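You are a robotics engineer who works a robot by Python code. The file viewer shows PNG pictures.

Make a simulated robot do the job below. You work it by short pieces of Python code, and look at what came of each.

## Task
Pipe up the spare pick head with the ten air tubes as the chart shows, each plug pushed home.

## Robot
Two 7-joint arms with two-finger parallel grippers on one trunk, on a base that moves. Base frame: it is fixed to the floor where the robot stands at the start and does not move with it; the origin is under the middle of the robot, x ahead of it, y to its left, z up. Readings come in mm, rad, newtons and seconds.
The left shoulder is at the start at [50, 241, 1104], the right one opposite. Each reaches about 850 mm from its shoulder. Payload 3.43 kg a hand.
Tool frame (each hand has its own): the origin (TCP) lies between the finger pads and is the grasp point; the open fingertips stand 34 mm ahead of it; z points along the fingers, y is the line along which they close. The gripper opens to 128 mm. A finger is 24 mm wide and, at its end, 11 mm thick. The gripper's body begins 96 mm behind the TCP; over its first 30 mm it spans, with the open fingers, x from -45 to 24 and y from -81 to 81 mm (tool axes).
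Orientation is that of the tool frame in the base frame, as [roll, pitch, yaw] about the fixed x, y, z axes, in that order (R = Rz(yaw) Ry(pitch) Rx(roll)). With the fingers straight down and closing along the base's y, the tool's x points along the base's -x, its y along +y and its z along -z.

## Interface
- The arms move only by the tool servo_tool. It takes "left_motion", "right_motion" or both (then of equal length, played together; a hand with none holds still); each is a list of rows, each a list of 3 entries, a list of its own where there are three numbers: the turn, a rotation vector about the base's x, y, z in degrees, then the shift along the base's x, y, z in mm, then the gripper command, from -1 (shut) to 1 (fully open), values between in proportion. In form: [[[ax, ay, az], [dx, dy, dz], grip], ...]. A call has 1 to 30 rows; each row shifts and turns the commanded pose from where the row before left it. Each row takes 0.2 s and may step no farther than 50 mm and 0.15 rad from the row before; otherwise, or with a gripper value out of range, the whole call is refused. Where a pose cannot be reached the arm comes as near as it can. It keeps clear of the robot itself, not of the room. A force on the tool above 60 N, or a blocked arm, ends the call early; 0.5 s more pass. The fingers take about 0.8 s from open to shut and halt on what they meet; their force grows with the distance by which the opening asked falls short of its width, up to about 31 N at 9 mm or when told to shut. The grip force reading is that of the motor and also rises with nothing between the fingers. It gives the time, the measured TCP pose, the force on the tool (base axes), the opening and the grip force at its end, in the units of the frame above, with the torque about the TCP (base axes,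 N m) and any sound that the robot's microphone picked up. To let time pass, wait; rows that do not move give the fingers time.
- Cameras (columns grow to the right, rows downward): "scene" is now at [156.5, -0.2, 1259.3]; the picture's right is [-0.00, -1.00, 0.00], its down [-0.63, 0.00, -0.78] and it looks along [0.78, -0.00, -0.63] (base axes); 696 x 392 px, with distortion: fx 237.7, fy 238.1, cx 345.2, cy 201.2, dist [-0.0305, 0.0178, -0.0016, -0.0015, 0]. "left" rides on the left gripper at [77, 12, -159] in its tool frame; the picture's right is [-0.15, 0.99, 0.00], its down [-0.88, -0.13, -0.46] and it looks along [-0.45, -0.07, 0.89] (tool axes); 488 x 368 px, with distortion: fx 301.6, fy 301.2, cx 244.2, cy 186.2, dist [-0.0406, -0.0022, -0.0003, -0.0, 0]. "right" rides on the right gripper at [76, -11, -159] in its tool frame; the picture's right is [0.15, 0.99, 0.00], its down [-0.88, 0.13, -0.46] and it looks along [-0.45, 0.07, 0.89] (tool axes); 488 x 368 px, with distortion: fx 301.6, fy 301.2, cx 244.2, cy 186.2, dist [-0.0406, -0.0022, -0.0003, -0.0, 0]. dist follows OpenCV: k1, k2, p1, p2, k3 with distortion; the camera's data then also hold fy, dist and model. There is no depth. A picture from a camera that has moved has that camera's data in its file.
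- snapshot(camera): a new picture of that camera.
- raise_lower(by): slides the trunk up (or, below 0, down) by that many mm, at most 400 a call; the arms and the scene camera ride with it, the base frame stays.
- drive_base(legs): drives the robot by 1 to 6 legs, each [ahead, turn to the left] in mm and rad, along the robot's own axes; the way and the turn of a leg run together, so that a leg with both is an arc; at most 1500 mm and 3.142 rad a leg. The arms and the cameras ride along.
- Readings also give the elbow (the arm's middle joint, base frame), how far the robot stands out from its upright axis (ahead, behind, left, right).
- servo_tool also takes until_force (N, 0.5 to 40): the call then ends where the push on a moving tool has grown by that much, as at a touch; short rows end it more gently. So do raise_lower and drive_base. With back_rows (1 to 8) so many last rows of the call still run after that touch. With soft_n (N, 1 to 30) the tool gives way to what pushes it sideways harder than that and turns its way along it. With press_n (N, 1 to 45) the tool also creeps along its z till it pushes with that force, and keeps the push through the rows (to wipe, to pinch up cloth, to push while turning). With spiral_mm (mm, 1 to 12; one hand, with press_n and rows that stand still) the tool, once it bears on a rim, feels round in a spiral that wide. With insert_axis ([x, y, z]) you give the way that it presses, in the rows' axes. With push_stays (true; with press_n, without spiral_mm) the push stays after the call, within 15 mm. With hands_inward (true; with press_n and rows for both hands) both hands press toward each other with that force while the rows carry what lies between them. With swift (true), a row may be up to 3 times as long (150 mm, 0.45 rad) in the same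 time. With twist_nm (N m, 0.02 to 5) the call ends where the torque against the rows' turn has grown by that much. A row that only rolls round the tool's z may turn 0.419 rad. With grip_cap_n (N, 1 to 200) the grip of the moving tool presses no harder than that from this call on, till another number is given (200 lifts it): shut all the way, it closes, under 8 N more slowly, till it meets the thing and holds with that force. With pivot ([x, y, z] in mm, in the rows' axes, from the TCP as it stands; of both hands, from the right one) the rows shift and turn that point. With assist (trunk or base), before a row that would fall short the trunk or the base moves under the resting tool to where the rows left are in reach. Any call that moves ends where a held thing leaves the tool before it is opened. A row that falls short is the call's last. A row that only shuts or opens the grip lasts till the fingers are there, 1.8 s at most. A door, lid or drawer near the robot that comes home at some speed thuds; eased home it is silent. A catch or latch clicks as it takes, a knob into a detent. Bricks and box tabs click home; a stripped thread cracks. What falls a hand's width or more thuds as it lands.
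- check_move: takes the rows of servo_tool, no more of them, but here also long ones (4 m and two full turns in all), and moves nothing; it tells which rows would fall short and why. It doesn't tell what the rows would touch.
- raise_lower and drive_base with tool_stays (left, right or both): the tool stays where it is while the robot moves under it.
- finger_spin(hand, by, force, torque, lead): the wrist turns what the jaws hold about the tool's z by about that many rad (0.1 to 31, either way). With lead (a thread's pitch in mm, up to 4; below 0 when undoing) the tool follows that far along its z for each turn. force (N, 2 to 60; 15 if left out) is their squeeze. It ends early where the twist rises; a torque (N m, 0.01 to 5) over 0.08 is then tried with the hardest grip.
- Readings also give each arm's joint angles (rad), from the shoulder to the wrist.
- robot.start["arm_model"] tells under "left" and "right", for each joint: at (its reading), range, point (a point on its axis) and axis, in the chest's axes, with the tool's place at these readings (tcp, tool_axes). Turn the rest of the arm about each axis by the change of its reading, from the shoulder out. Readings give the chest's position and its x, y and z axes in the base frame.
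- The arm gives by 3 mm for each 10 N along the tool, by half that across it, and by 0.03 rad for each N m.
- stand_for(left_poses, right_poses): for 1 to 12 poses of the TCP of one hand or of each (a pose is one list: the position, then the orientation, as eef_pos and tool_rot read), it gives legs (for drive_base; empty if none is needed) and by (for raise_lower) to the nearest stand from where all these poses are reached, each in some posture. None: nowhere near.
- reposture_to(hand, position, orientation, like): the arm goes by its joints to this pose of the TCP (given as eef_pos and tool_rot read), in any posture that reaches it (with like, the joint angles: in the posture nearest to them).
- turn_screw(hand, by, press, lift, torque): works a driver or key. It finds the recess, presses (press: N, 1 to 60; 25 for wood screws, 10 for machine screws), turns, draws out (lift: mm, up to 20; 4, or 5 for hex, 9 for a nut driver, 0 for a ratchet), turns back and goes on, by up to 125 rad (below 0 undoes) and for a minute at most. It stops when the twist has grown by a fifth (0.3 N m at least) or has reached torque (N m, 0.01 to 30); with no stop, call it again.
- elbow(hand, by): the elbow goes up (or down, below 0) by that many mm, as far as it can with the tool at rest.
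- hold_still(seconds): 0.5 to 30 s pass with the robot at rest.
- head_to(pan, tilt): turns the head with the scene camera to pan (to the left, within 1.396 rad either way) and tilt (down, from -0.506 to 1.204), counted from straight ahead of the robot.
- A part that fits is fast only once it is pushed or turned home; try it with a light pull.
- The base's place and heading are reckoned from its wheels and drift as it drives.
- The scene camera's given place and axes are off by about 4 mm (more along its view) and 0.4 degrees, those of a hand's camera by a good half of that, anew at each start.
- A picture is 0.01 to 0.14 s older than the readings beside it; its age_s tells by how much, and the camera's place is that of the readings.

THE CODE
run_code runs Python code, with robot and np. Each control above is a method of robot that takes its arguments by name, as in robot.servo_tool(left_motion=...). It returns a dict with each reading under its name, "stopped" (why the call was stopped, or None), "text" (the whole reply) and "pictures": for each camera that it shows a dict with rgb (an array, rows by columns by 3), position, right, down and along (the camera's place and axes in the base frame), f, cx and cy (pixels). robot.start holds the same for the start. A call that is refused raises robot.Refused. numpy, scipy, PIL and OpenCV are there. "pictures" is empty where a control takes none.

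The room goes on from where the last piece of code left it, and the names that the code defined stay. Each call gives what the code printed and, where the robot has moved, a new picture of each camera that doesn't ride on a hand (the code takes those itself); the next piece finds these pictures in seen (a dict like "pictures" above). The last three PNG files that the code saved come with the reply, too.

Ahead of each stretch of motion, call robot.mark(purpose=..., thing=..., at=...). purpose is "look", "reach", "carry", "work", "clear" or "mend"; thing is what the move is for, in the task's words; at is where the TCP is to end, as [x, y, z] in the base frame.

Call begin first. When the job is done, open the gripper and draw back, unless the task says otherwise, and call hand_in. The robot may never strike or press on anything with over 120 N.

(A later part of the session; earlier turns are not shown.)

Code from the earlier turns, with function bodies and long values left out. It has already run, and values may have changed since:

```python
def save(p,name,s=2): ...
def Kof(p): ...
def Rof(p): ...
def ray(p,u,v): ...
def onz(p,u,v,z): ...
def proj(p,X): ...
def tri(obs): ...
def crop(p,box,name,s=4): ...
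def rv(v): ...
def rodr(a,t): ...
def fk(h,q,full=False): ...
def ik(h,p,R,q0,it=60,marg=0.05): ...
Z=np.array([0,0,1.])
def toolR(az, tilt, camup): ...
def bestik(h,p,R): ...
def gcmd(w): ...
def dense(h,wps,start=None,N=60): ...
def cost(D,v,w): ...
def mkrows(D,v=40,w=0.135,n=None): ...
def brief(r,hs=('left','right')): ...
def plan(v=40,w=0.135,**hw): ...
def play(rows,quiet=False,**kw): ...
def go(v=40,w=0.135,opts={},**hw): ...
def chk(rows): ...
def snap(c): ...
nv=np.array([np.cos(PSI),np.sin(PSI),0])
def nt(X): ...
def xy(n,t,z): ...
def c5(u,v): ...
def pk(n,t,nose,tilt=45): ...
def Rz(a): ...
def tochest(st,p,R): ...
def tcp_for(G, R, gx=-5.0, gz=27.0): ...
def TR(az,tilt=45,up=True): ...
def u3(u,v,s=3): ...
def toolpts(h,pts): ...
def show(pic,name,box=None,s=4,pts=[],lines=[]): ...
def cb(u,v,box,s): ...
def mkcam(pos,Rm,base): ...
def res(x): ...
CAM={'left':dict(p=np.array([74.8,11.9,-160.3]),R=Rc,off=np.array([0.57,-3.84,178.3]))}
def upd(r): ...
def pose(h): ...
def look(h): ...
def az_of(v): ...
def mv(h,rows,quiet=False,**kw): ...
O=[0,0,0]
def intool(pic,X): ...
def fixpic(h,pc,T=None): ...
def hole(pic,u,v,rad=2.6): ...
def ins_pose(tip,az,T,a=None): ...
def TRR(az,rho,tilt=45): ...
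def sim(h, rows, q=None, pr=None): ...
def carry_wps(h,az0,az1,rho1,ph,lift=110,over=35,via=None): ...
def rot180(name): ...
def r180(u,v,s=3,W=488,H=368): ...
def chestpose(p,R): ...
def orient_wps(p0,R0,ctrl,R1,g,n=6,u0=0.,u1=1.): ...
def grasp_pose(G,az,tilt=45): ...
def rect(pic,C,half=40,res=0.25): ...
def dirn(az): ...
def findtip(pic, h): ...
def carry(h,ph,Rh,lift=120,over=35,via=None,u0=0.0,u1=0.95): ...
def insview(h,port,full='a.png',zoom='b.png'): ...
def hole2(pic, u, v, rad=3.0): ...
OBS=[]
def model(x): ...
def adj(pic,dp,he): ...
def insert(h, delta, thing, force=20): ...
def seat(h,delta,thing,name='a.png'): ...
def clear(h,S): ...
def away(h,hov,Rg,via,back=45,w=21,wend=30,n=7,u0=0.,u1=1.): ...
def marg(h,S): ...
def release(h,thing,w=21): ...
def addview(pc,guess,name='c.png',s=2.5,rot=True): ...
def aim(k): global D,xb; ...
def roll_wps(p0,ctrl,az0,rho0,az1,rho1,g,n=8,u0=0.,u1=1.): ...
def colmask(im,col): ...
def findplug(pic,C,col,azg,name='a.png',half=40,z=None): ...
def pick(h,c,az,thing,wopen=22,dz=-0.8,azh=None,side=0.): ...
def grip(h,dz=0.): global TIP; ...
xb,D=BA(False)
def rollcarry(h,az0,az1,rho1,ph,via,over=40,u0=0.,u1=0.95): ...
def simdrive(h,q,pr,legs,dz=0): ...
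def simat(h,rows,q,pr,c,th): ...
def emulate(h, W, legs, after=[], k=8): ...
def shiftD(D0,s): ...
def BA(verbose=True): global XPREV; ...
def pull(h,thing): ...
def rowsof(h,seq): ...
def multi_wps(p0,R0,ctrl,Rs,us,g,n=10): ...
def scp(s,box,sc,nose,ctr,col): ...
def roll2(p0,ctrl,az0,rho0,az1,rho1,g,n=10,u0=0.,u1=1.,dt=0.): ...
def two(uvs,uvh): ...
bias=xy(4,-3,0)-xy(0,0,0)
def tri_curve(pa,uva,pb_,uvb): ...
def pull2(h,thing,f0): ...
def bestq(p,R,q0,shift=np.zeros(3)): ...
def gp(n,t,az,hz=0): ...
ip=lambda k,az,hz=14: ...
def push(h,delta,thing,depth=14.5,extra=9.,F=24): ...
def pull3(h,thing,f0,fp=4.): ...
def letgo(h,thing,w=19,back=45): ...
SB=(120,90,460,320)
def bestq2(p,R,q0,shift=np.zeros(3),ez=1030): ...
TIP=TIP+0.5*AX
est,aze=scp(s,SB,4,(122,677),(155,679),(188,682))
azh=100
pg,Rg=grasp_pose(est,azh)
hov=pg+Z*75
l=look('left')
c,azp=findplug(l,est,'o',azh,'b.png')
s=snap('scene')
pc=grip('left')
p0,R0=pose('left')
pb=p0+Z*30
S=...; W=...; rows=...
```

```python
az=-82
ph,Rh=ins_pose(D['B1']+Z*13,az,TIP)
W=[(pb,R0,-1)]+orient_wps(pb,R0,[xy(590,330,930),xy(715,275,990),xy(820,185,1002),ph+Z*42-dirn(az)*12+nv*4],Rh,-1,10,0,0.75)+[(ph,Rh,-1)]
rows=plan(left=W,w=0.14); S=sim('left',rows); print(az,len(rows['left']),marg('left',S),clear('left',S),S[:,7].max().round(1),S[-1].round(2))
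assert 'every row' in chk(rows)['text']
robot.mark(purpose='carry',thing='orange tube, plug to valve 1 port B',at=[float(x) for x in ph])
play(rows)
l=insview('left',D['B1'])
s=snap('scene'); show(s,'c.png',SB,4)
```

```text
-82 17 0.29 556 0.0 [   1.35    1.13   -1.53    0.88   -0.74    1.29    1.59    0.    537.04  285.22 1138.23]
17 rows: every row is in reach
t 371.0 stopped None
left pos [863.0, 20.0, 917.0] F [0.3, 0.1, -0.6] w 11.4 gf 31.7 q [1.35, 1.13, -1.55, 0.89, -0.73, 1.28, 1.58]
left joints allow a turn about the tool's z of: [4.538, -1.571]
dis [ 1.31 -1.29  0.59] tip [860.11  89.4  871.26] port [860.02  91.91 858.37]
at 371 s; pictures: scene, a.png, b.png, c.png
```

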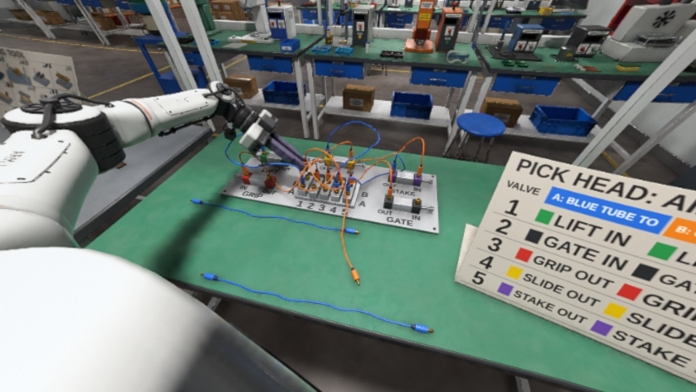

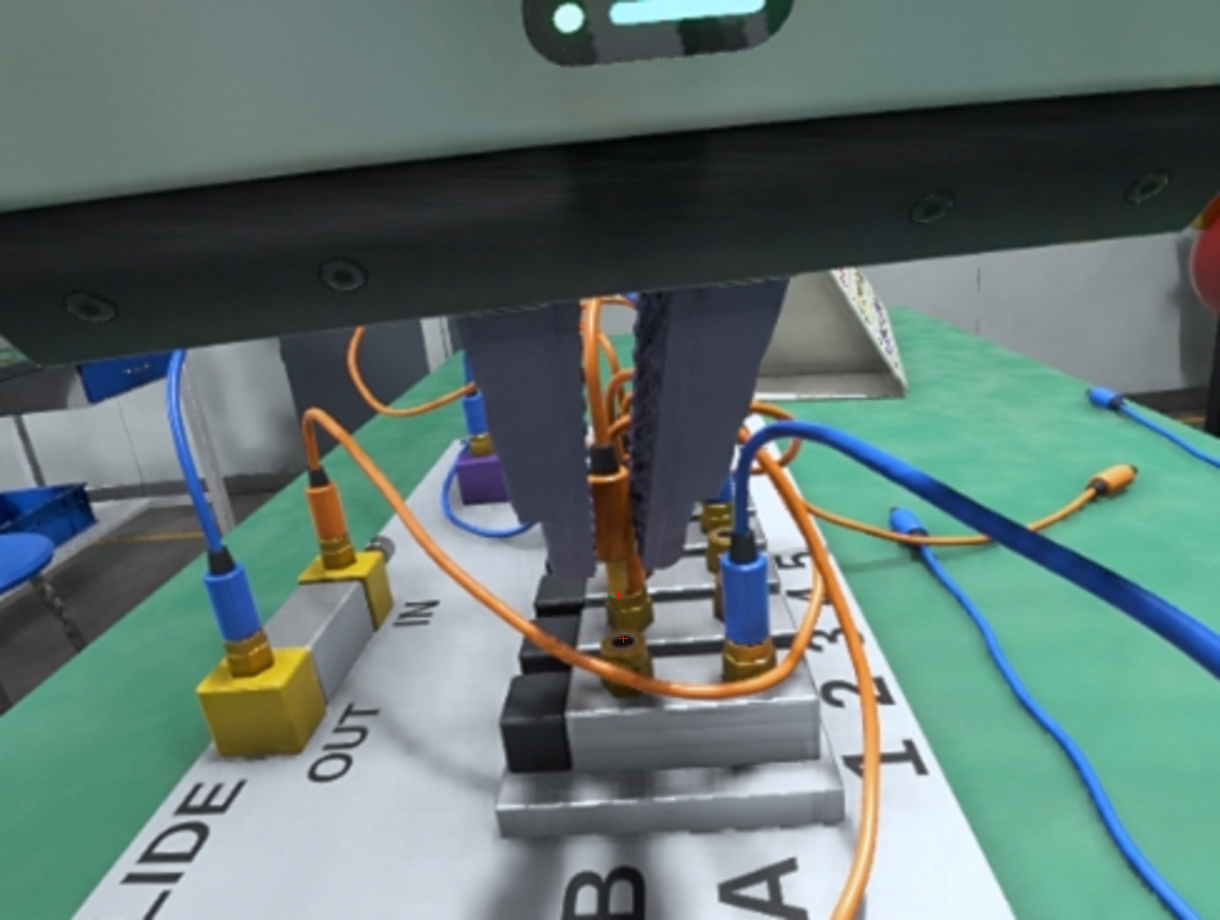

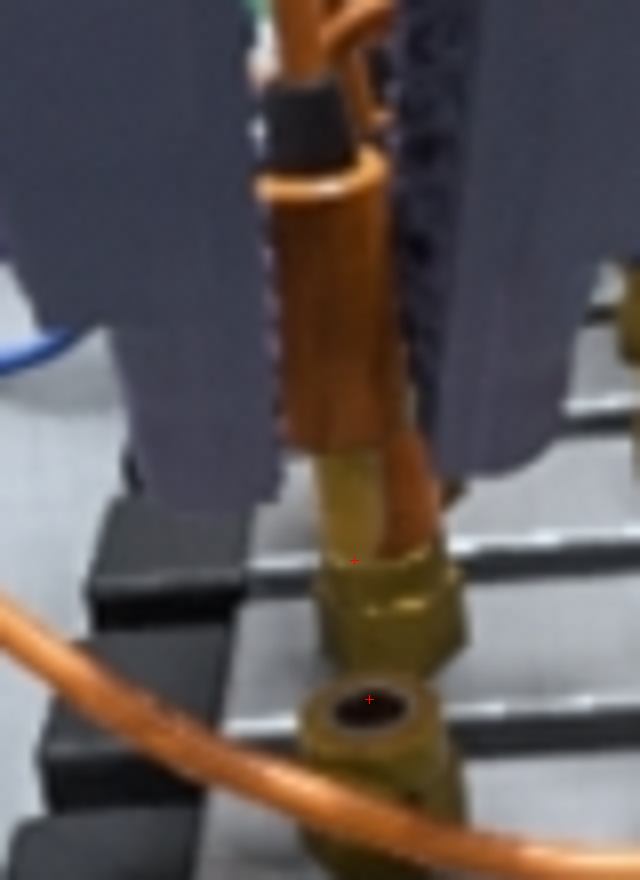

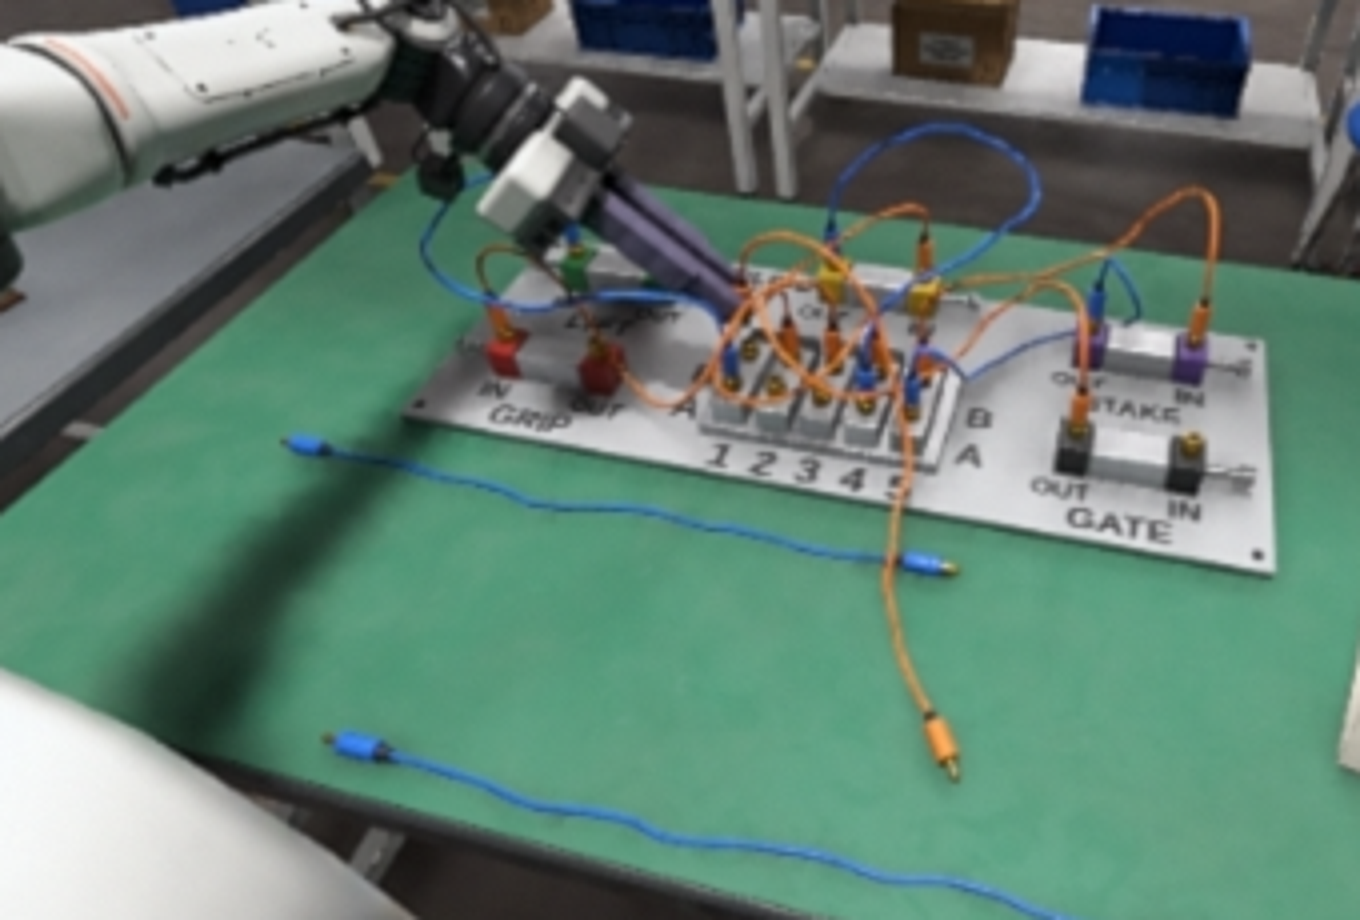

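```python
addview(l,dict(B1=(623,642)))
dl=aim('B1'); Xh=onz(l,*OBS[-1][1]['B1'],858.37); d2=Xh-(l['tool'][0]+l['tool'][1]@TIP); print('by plane',nt(d2))
assert np.linalg.norm(dl[:2])<6 and np.linalg.norm(dl-d2)<3
thing='orange tube, plug in valve 1 port B'
r,pc=push('left',dl,thing)
if 'snap' in r['text']: r,pc=pull3('left',thing,r['left_contact_force'][2])
```

```text
stand shift [ 0.4  -0.63  0.05]
grid [840.45  24.95  -0.02  33.95  36.02 858.37 854.46  80.22] view [ 0.07 -0.01  0.01] [-0. -0.  0.] px [0.01] hole - tip [ -0.2    2.52 -12.91]
by plane [ -0.19   4.39 -12.89]
t 372.9 stopped None
left pos [862.2, 22.9, 888.8] F [-2.7, 0.7, 12.4] w 11.4 gf 30.7 q [1.27, 1.09, -1.53, 0.81, -0.67, 1.26, 1.49]
left joints allow a turn about the tool's z of: [4.538, -1.571] | heard: snap
tip [860.2   91.16 842.55] tilt [-1.11 -0.14 -0.12]
pull F [0.9, -2.8, -4.7] rose 0.6 None [] tip [860.63  91.04 842.66]
at 374 s; pictures: scene, c.png, a.png, b.png
```

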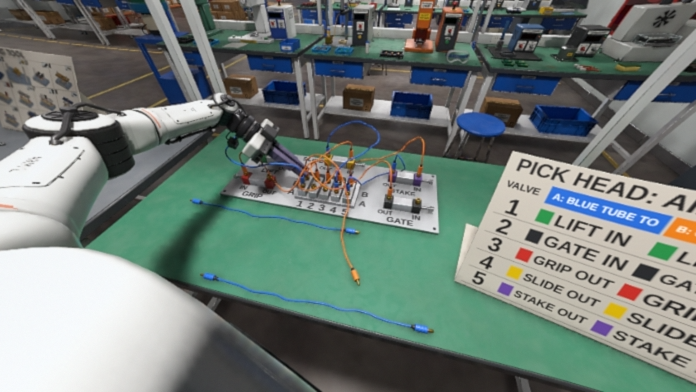

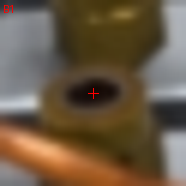

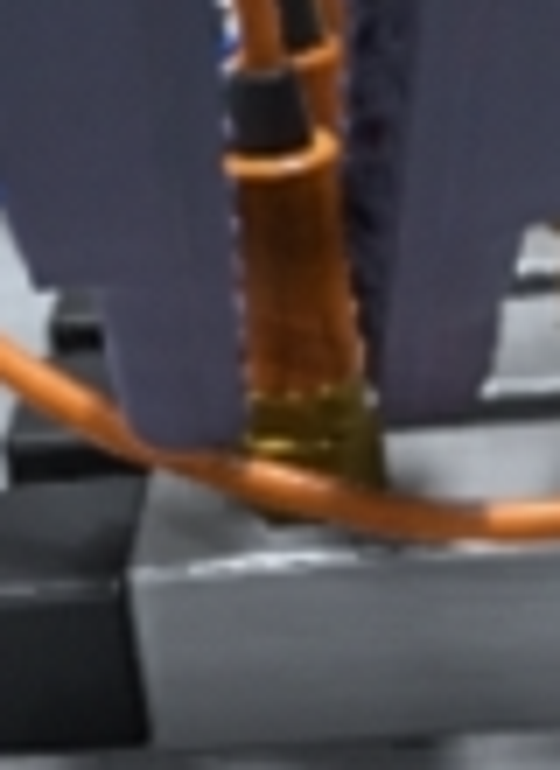

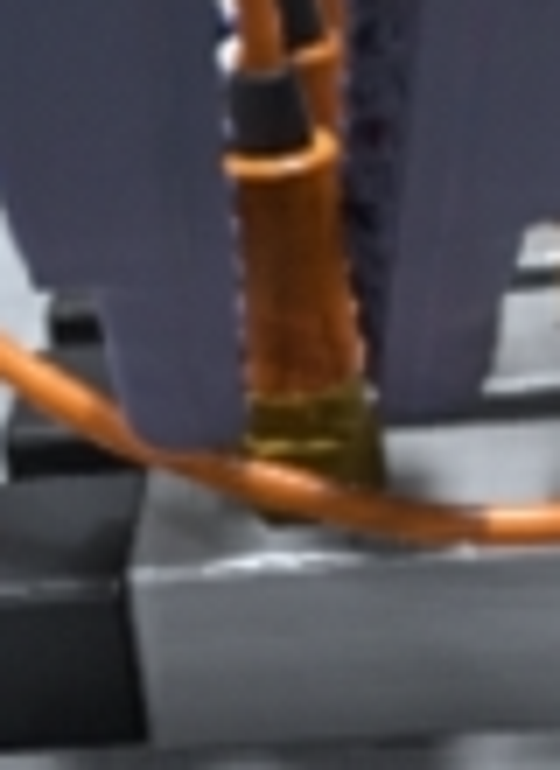

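```python
s=snap('scene'); box=(310,215,400,305); show(s,'c.png',box,10)
est,aze=scp(s,SB,4,(957,780),(941,742),(928,712))
p0,R0=pose('left');pb=p0-R0[:,2]*55
azh=round(aze)+5;pg,Rg=grasp_pose(est,azh);hov=pg+Z*75
W=[(pb,R0,gcmd(19))]+roll2(pb,[xy(810,170,1005),xy(690,70,985),hov],-82,-180,azh,0,gcmd(48),12,0.05,0.97,0)
rows=plan(left=W,w=0.14); S=sim('left',rows); print(len(rows['left']),marg('left',S),clear('left',S),S[:,7].max().round(1)); print(S[::4].round(2),S[-1].round(2))
chk(rowsof('left',W+[(pg,Rg,0)]));chk(rows)
for w in W: print(nt(w[0]).round(),nt(w[0]+w[1]@CAM['left']['p']).round())
```

```text
plug [ 595.9 -110.9  806. ] az -147.1 len 45.1
31 0.37 299 0.0
[[   1.31    1.12   -1.54    0.81   -0.7     1.31    1.51    0.    538.43  281.89 1134.91]
 [   1.5     1.23   -1.49    0.87   -0.81    1.58    1.24    0.    517.97  305.41 1167.03]
 [   1.48    1.29   -1.45    0.99   -0.82    1.64    0.76    0.    505.21  316.19 1166.69]
 [   1.43    1.37   -1.42    1.28   -0.81    1.59    0.34    0.    483.86  331.78 1165.  ]
 [   1.38    1.39   -1.41    1.49   -0.82    1.53   -0.09    0.    479.38  334.62 1162.44]
 [   1.34    1.33   -1.4     1.61   -0.84    1.5    -0.53    0.    492.6   325.21 1155.62]
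 [   1.28    1.22   -1.38    1.67   -0.89    1.47   -0.97    0.    516.71  304.43 1141.93]
 [   1.23    1.05   -1.37    1.67   -0.96    1.46   -1.42    0.    547.73  267.71 1119.96]] [   1.2     0.95   -1.37    1.64   -1.      1.44   -1.57    0.    562.95  242.63 1106.25]
14 rows: every row is in reach
31 rows: every row is in reach
[851. 156. 928.] [840. 322. 989.]
[836. 167. 973.] [ 839.  334. 1035.]
[ 817.  171. 1002.] [ 856.  330. 1070.]
[ 795.  165. 1004.] [ 864.  308. 1082.]
[ 765.  145. 1001.] [ 857.  267. 1091.]
[732. 116. 995.] [ 838.  213. 1100.]
[703.  86. 989.] [ 812.  158. 1109.]
[681.  58. 982.] [ 784.  109. 1116.]
[662.  29. 972.] [ 753.   65. 1119.]
[644.  -1. 959.] [ 720.   28. 1117.]
[629. -33. 944.] [ 689.   -3. 1108.]
[617. -66. 927.] [ 663.  -28. 1093.]
[ 608. -101.  908.] [ 648.  -55. 1074.]
at 374 s; pictures: scene, c.png
```

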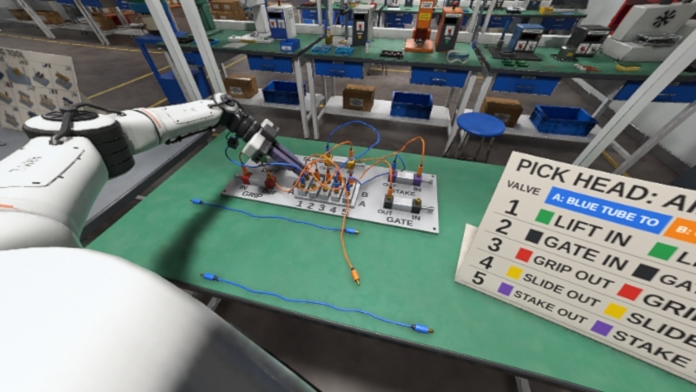

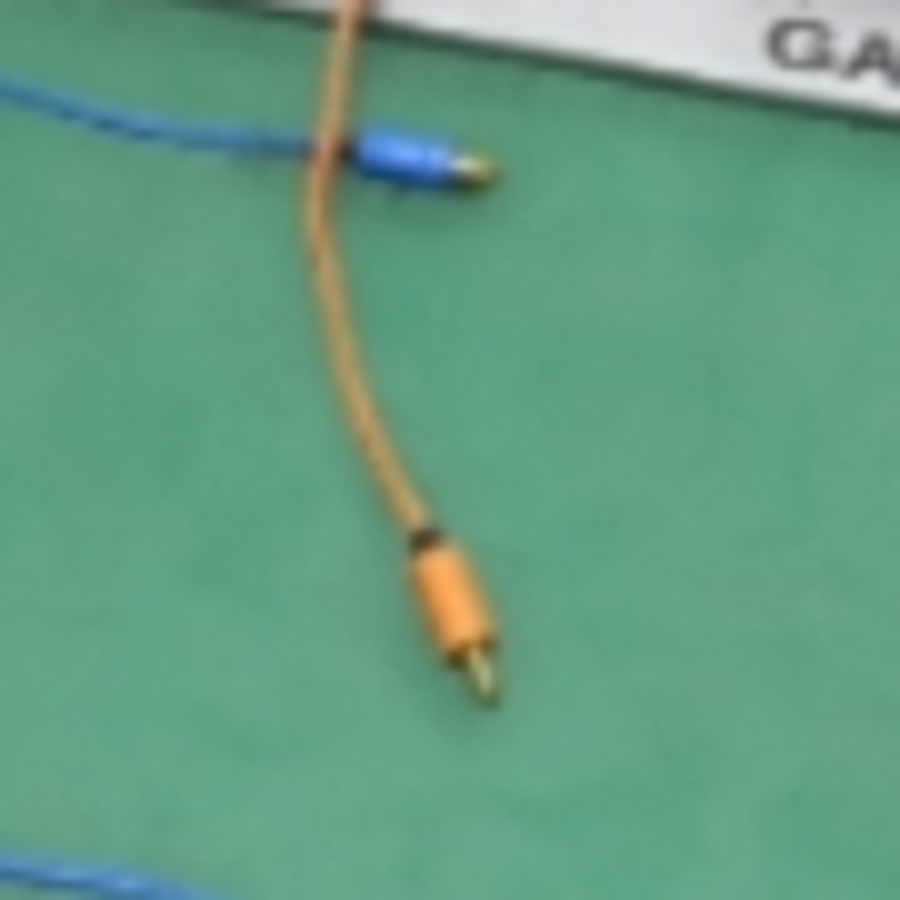

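```python
azh=-145;pg,Rg=grasp_pose(est,azh);hov=pg+Z*75
W=[(pb,R0,gcmd(19))]+roll2(pb,[xy(810,170,1005),xy(690,70,985),hov],-82,-180,azh,0,gcmd(48),12,0.05,0.97,0)
letgo('left','orange tube at valve 1 port B')
rows=plan(left=W,w=0.14); assert 'every row' in chk(rows)['text']
robot.mark(purpose='reach',thing='orange tube (valve 1 B), second plug',at=[float(x) for x in hov])
r=play(rows)
l=look('left'); c,azp=findplug(l,est,'o',azh,'b.png')
s=snap('scene'); show(s,'c.png',SB,4)
```

```text
32 rows: every row is in reach
t 382.3 stopped None
left pos [593.4, -170.8, 906.7] F [-0.3, -0.3, 0.0] w 48.4 gf 0.2 q [1.23, 0.92, -1.4, 1.61, -0.99, 1.47, -1.61]
left joints allow a turn about the tool's z of: [1.396, -5.061]
plug [ 595.17 -112.18  806.  ] az -146.9 (collar -146.9) size 27.4 x 13.4
at 382 s; pictures: scene, a.png, b.png, c.png
```

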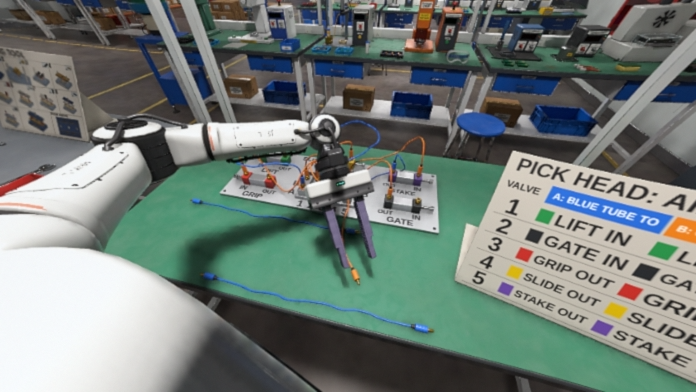

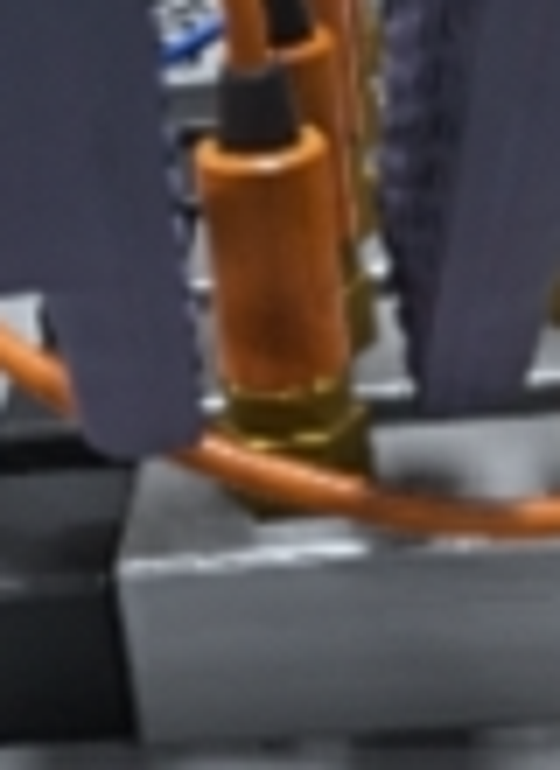

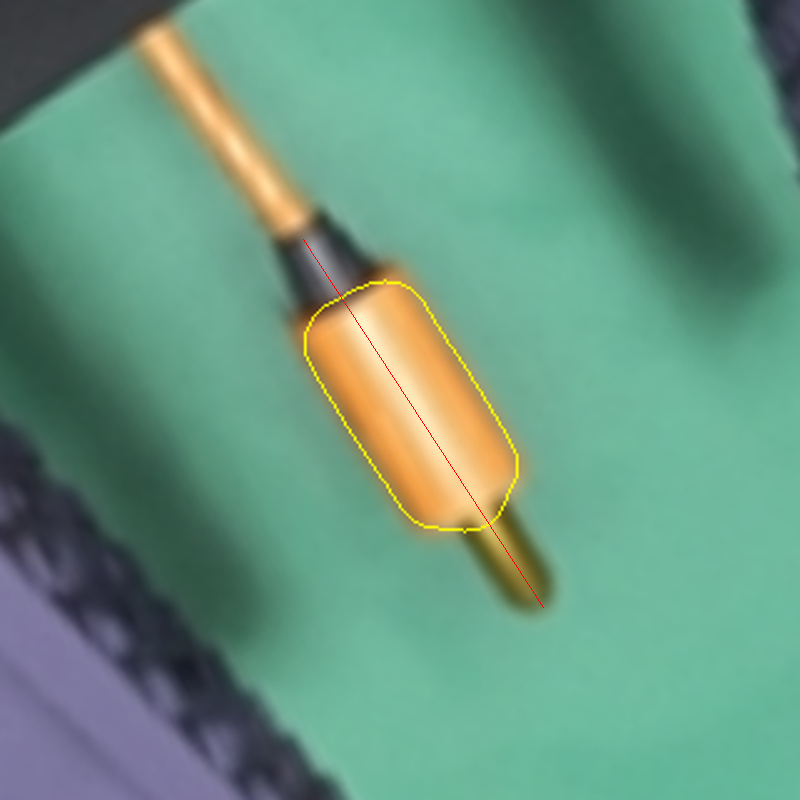

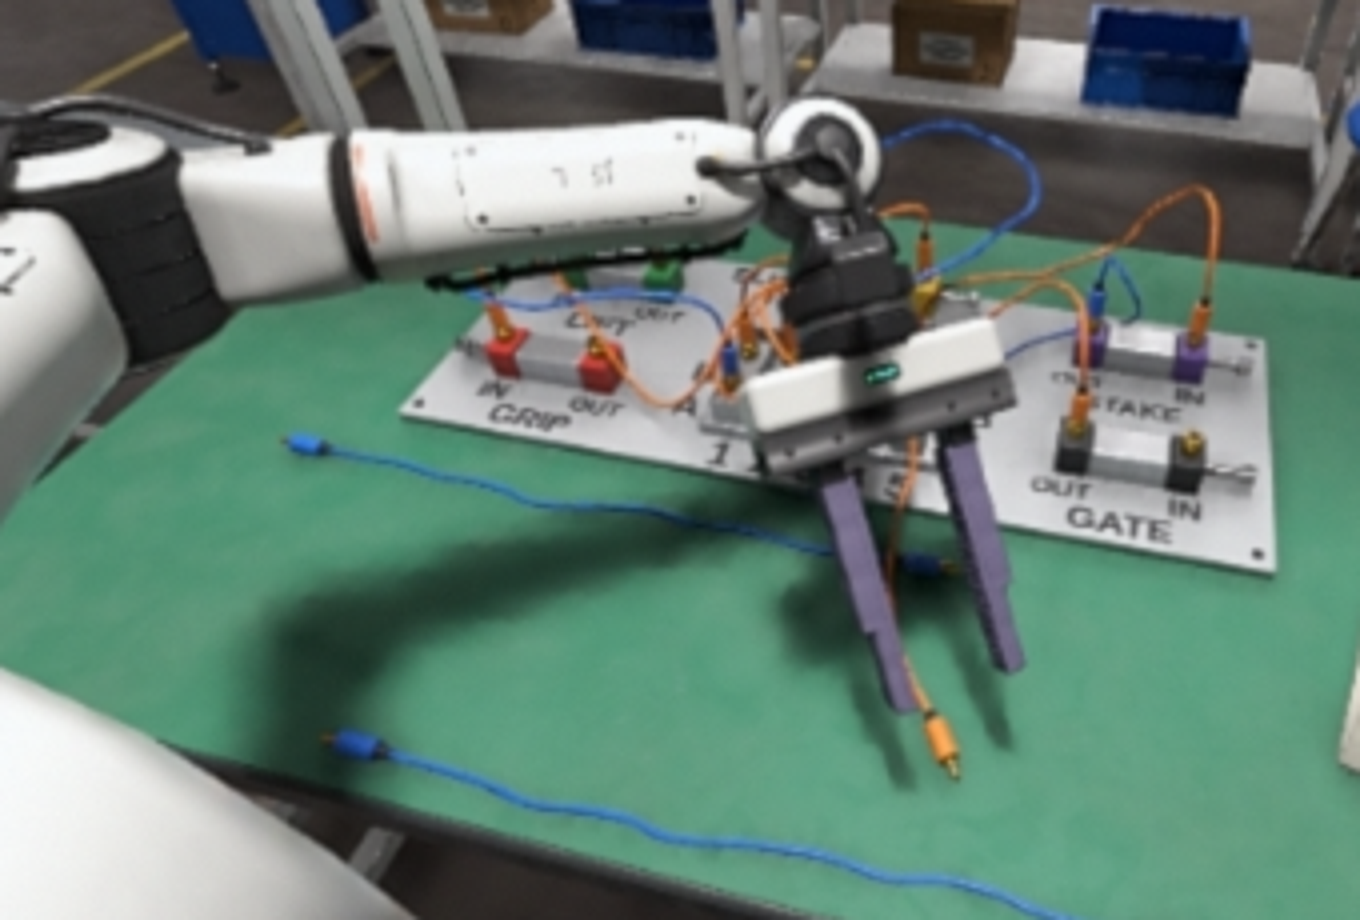

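```python
pc=pick('left',c,-146.5,'orange tube (valve 1 B), second plug',dz=-0.5)
pc=grip('left'); show(pc,'b.png',None,2); print(TIP)
p0,R0=pose('left');pb=p0+Z*30
for az in (5,20):
    ph,Rh=ins_pose(D['liOUT']+Z*13,az,TIP)
    W=[(pb,R0,-1)]+orient_wps(pb,R0,[xy(625,-70,950),xy(720,60,1080),xy(880,190,1075),ph+Z*55],Rh,-1,11,0,0.75)+[(ph,Rh,-1)]
    rows=plan(left=W,w=0.14); S=sim('left',rows); print(az,len(rows['left']),marg('left',S),clear('left',S),S[:,7].max().round(1),S[-1].round(2)); chk(rows)
    print(S[::3].round(2))
for w in W: print(nt(w[0]).round(),nt(w[0]+w[1]@TIP).round(),nt(w[0]+w[1]@CAM['left']['p']).round())
```

```text
t 383.6 stopped None
left pos [598.6, -166.9, 833.1] F [-0.4, -0.2, 0.4] w 22.0 gf 0.1 q [1.11, 0.85, -1.44, 1.47, -1.06, 1.42, -1.77]
left joints allow a turn about the tool's z of: [1.222, -5.236]
tcp [612.75 -99.17 832.42] aim [ 612.15 -100.94  832.3 ]
t 384.4 stopped None
left pos [598.5, -166.9, 833.1] F [-0.4, 0.0, 0.4] w 11.3 gf 30.7 q [1.11, 0.85, -1.44, 1.47, -1.06, 1.42, -1.77]
left joints allow a turn about the tool's z of: [1.222, -5.236]
tcp [612.64 -99.15 832.41]
tip in tool [12.98 -0.1  50.88] along 29.6
[13.55  0.15 51.45]
5 20 0.2 288 0.0 [   1.31    1.28   -1.53    1.47   -2.24    0.76   -2.22    0.    503.31  316.6  1145.73]
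20 rows: every row is in reach
[[   1.14    0.87   -1.42    1.51   -1.04    1.44   -1.73    0.    569.25  223.66 1085.76]
 [   1.42    1.02   -1.37    1.82   -1.2     1.56   -1.54    0.    561.43  256.65 1148.85]
 [   1.64    1.12   -1.3     1.91   -1.34    1.77   -1.62    0.    542.64  280.71 1188.16]
 [   1.7     1.27   -1.28    1.95   -1.64    1.76   -1.92    0.    508.39  313.17 1193.06]
 [   1.63    1.43   -1.33    1.91   -1.97    1.43   -2.22    0.    469.37  341.16 1181.28]
 [   1.52    1.37   -1.41    1.63   -2.09    1.09   -2.37    0.    483.84  332.21 1172.35]
 [   1.34    1.3    -1.51    1.48   -2.21    0.8    -2.25    0.    501.35  318.57 1149.95]]
20 20 0.13 288 0.0 [   1.36    1.18   -1.58    1.46   -2.39    1.     -1.87    0.    528.52  294.15 1144.16]
20 rows: every row is in reach
[[   1.14    0.87   -1.42    1.51   -1.04    1.44   -1.73    0.    569.25  223.64 1085.72]
 [   1.43    1.01   -1.38    1.82   -1.2     1.57   -1.47    0.    562.96  254.76 1150.62]
 [   1.66    1.09   -1.33    1.89   -1.35    1.8    -1.48    0.    548.67  273.43 1191.96]
 [   1.74    1.2    -1.34    1.93   -1.68    1.84   -1.72    0.    522.75  299.92 1199.57]
 [   1.69    1.33   -1.4     1.89   -2.07    1.59   -1.95    0.    493.32  325.23 1186.94]
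 [   1.58    1.27   -1.48    1.63   -2.25    1.28   -2.04    0.    511.05  311.8  1175.95]
 [   1.39    1.19   -1.57    1.48   -2.37    1.03   -1.9     0.    526.96  296.25 1149.01]]
[613. -99. 862.] [ 574. -124.  836.] [ 656.  -55. 1029.]
[618. -83. 919.] [ 585. -105.  884.] [ 634.  -55. 1093.]
[630. -61. 967.] [602. -79. 925.] [ 615.  -47. 1143.]
[ 650.  -28. 1015.] [630. -41. 967.] [ 607.  -29. 1186.]
[ 679.   11. 1056.] [ 667.    2. 1005.] [ 606.   -3. 1217.]
[ 711.   50. 1079.] [ 708.   46. 1026.] [ 612.   25. 1224.]
[ 749.   90. 1080.] [ 754.   90. 1027.] [ 626.   55. 1203.]
[ 796.  136. 1079.] [ 811.  140. 1028.] [ 654.   94. 1176.]
[ 845.  174. 1077.] [ 868.  182. 1030.] [ 687.  129. 1145.]
[ 884.  191. 1074.] [ 909.  200. 1028.] [ 724.  145. 1135.]
[ 913.  195. 1036.] [938. 204. 990.] [ 753.  149. 1096.]
[936. 198. 968.] [961. 207. 922.] [ 776.  152. 1029.]
[936. 198. 913.] [961. 207. 867.] [776. 152. 974.]
at 384 s; pictures: scene, b.png
```

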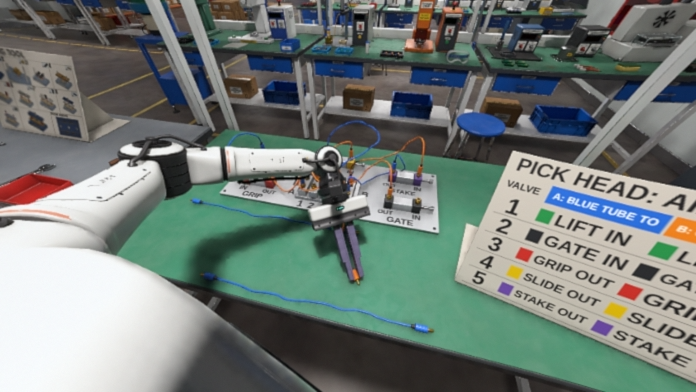

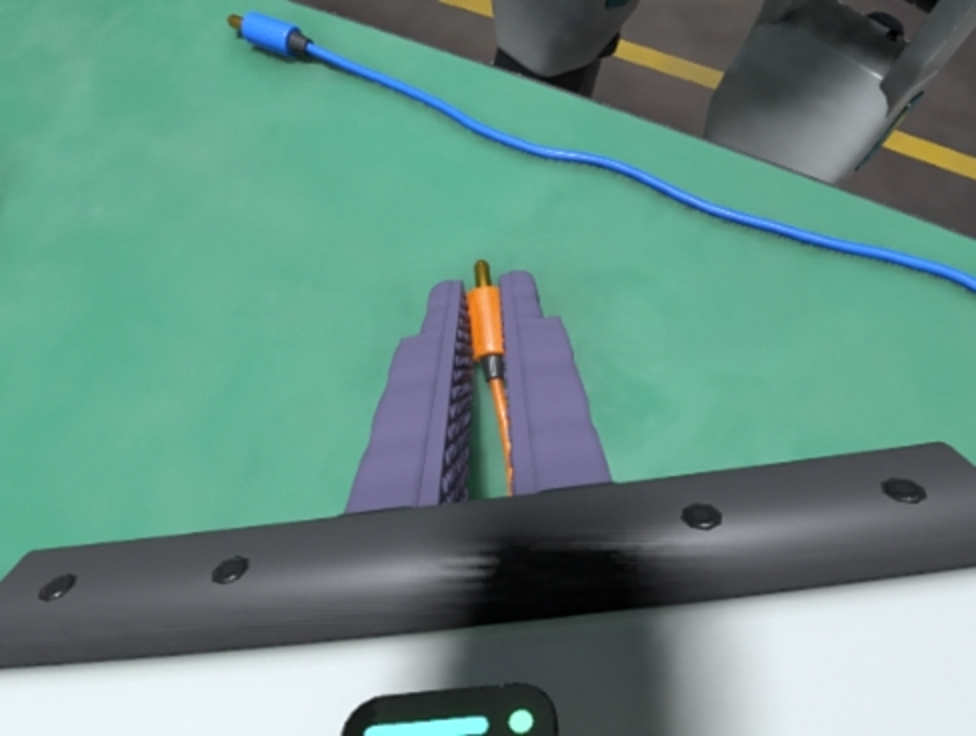

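```python
az=5
ph,Rh=ins_pose(D['liOUT']+Z*13,az,TIP)
W=[(pb,R0,-1)]+orient_wps(pb,R0,[xy(625,-70,960),xy(730,55,1120),xy(885,175,1110),ph+Z*60],Rh,-1,11,0,0.7)+[(ph,Rh,-1)]
rows=plan(left=W,w=0.14); S=sim('left',rows); print(az,len(rows['left']),marg('left',S),clear('left',S),S[:,7].max().round(1),S[-1].round(2))
assert 'every row' in chk(rows)['text'] and S[:,7].max()<2
robot.mark(purpose='carry',thing='orange tube, plug to LIFT OUT',at=[float(x) for x in ph])
play(rows)
l=insview('left',D['liOUT'])
s=snap('scene'); show(s,'c.png',SB,4)
```

```text
5 21 0.12 288 0.0 [   1.31    1.28   -1.54    1.47   -2.24    0.76   -2.22    0.    503.43  316.56 1146.27]
21 rows: every row is in reach
t 389.1 stopped None
left pos [951.2, 98.3, 912.6] F [0.9, -0.4, -0.4] w 11.3 gf 30.8 q [1.31, 1.28, -1.54, 1.47, -2.24, 0.76, -2.21]
left joints allow a turn about the tool's z of: [0.873, -5.411]
dis [1.8  0.04 1.04] tip [961.8  206.72 867.15] port [960.95 207.06 854.46]
at 389 s; pictures: scene, a.png, b.png, c.png
```

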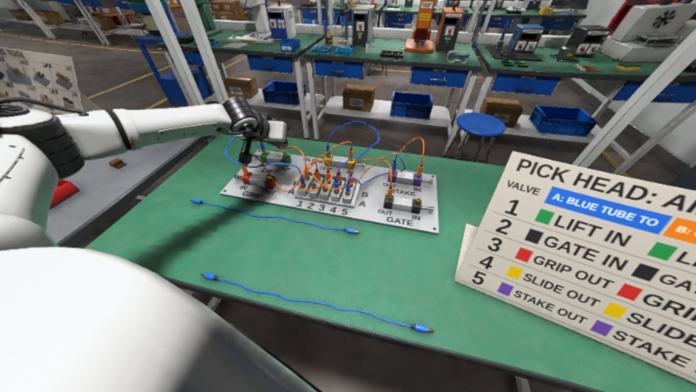

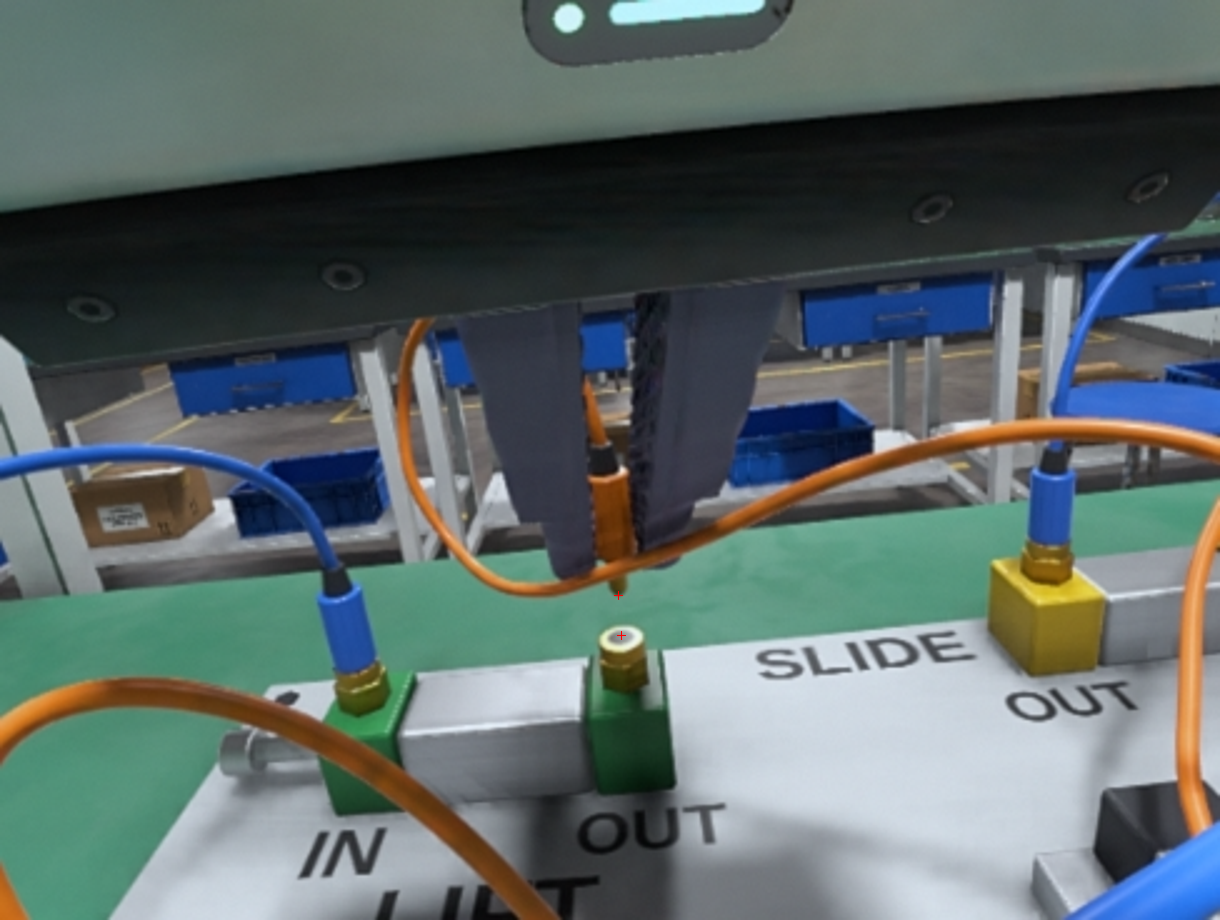

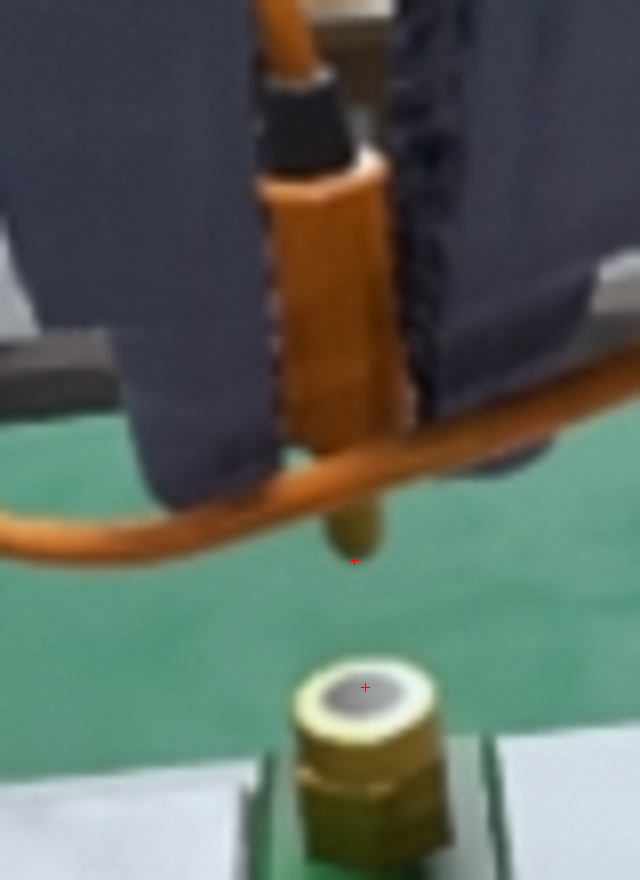

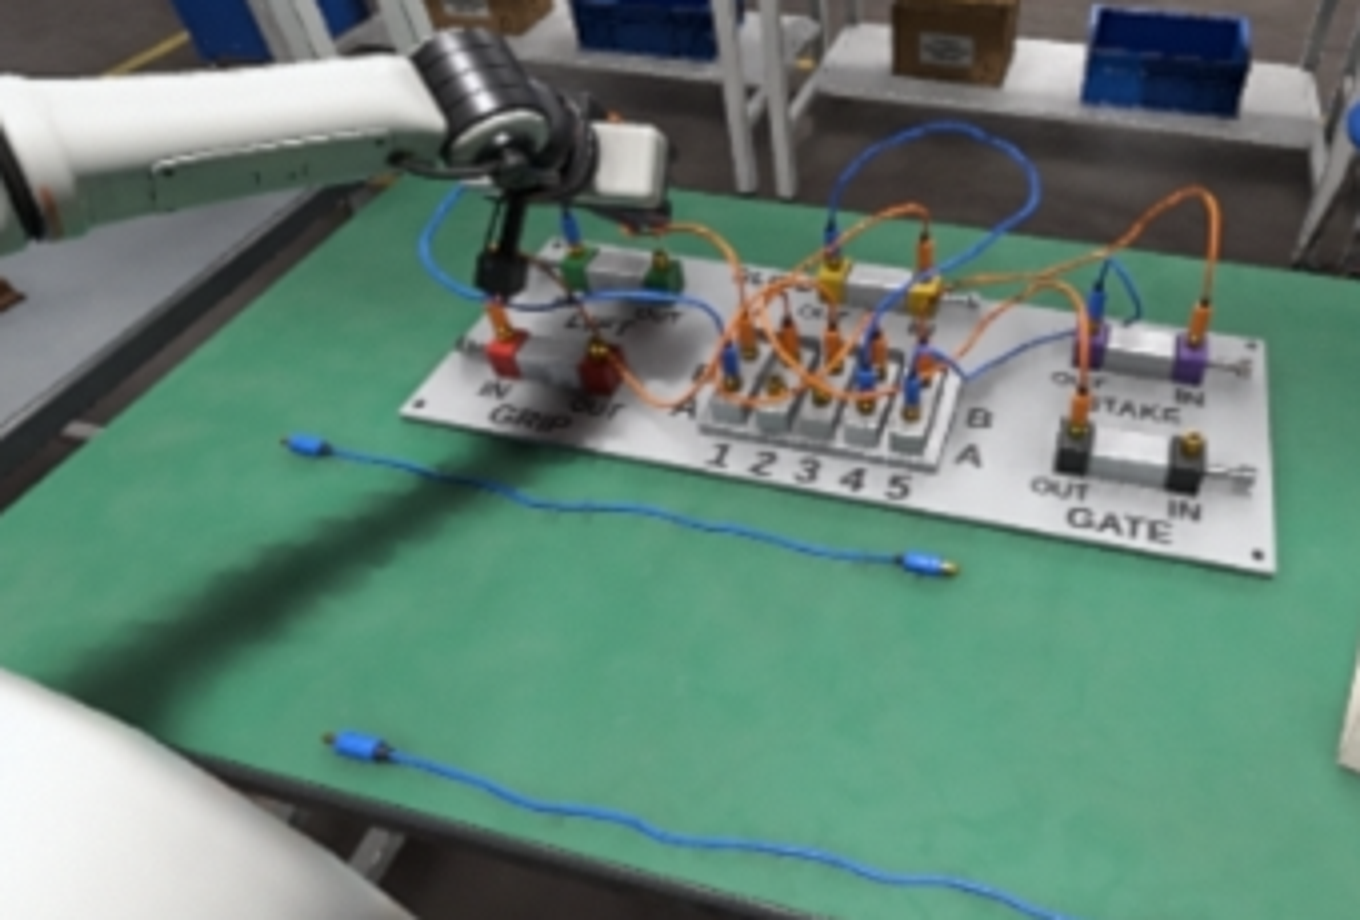

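```python
show(s,'c.png',(250,120,330,180),14)
pts=[(440,525),(470,565),(520,590),(570,585),(620,568),(680,548),(760,512),(850,472),(950,443),(1050,430),(1150,433)]
B=(250,120,330,180)
print(nt(l['tool'][0]+l['tool'][1]@TIP))
for uv in [(520,590),(570,585),(620,568),(680,548)]:
    o,d=ray(l,*r180(*uv,2.5))
    print(uv,[(nt(o+d*t).round().tolist(),((proj(s,[o+d*t-bias])[0]-B[:2]+.5)*14).round().tolist()) for t in (150,170,190,210)])
```

```text
[961.8  206.72 867.15]
(520, 590) [([900.0, 224.0, 905.0], [274.0, 413.0]), ([917.0, 227.0, 895.0], [304.0, 404.0]), ([935.0, 230.0, 886.0], [334.0, 395.0]), ([952.0, 233.0, 877.0], [361.0, 387.0])]
(570, 585) [([901.0, 214.0, 904.0], [317.0, 418.0]), ([918.0, 216.0, 895.0], [352.0, 409.0]), ([936.0, 217.0, 885.0], [385.0, 401.0]), ([954.0, 219.0, 876.0], [417.0, 393.0])]
(620, 568) [([902.0, 204.0, 906.0], [360.0, 413.0]), ([920.0, 204.0, 897.0], [400.0, 404.0]), ([938.0, 205.0, 888.0], [438.0, 395.0]), ([956.0, 205.0, 879.0], [474.0, 387.0])]
(680, 548) [([903.0, 192.0, 908.0], [410.0, 408.0]), ([921.0, 191.0, 900.0], [456.0, 398.0]), ([939.0, 189.0, 891.0], [499.0, 389.0]), ([957.0, 188.0, 882.0], [540.0, 380.0])]
at 389 s; pictures: c.png
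```

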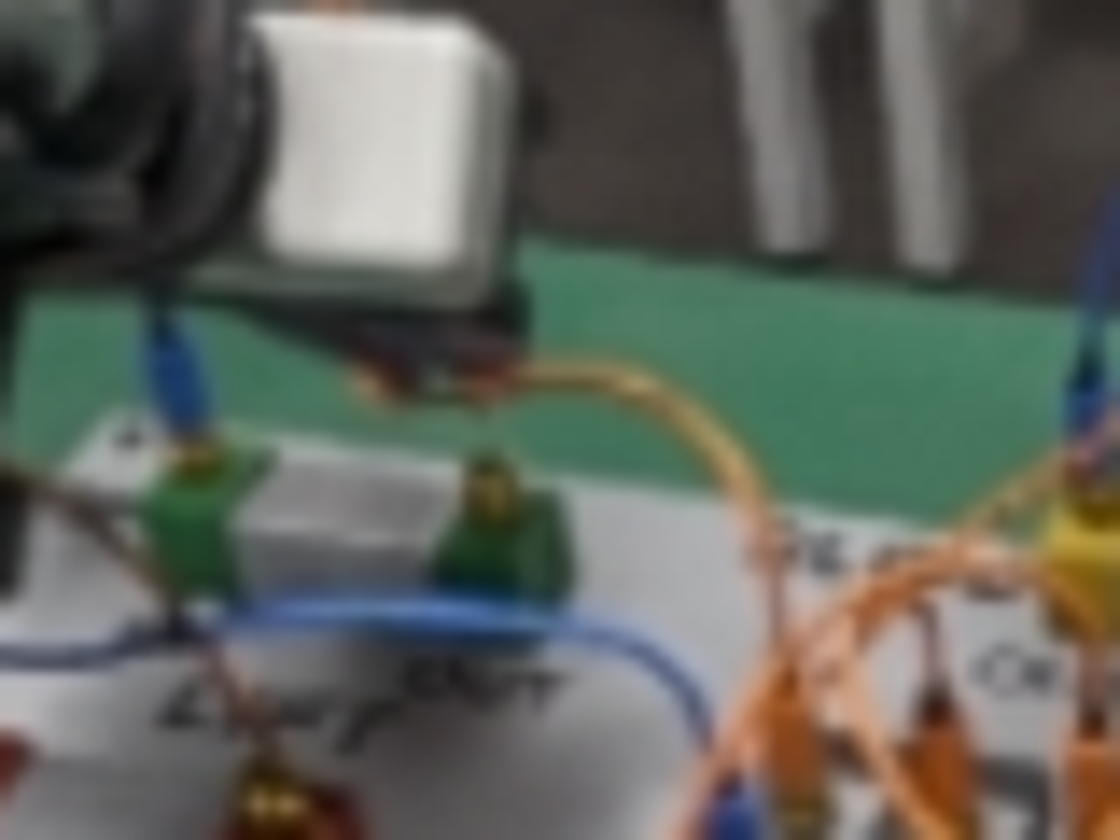

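```python
addview(l,dict(liOUT=(621,638)))
OBS[-1][1]['liOUT']=np.array(cb(639-363,879-696,(205,90),8))
dl=aim('liOUT')
assert np.linalg.norm(dl[:2])<6
thing='orange tube, plug in LIFT OUT'
p0,R0=pose('left')
robot.mark(purpose='carry',thing=thing,at=[float(x) for x in p0+dl-Z*4])
r=mv('left',[(O,[dl[0],dl[1],-6.5],-1),(O,[0,0,dl[2]+6.5+1],-1),(O,[0,0,-5],-1)],until_force=8)
pc=look('left');print('tip',nt(pc['tool'][0]+pc['tool'][1]@TIP));show(pc,'b.png',(205,90,285,200),8);rot180('b.png');show(pc,'a.png',None,2.5);rot180('a.png')
```

```text
stand shift [ 0.41 -0.62  0.04]
grid [840.45  24.95  -0.02  33.96  36.03 858.37 854.46  80.22] view [-0.08 -0.02 -0.13] [-0.    0.01 -0.  ] px [0.02] hole - tip [ -0.73   0.41 -12.55]
t 390.1 stopped None
left pos [950.7, 98.7, 897.9] F [-0.5, -0.2, 0.8] w 11.3 gf 30.9 q [1.28, 1.27, -1.54, 1.44, -2.27, 0.73, -2.18]
left joints allow a turn about the tool's z of: [0.873, -5.411]
tip [961.21 207.85 851.89]
at 390 s; pictures: scene, c.png, b.png, a.png
```

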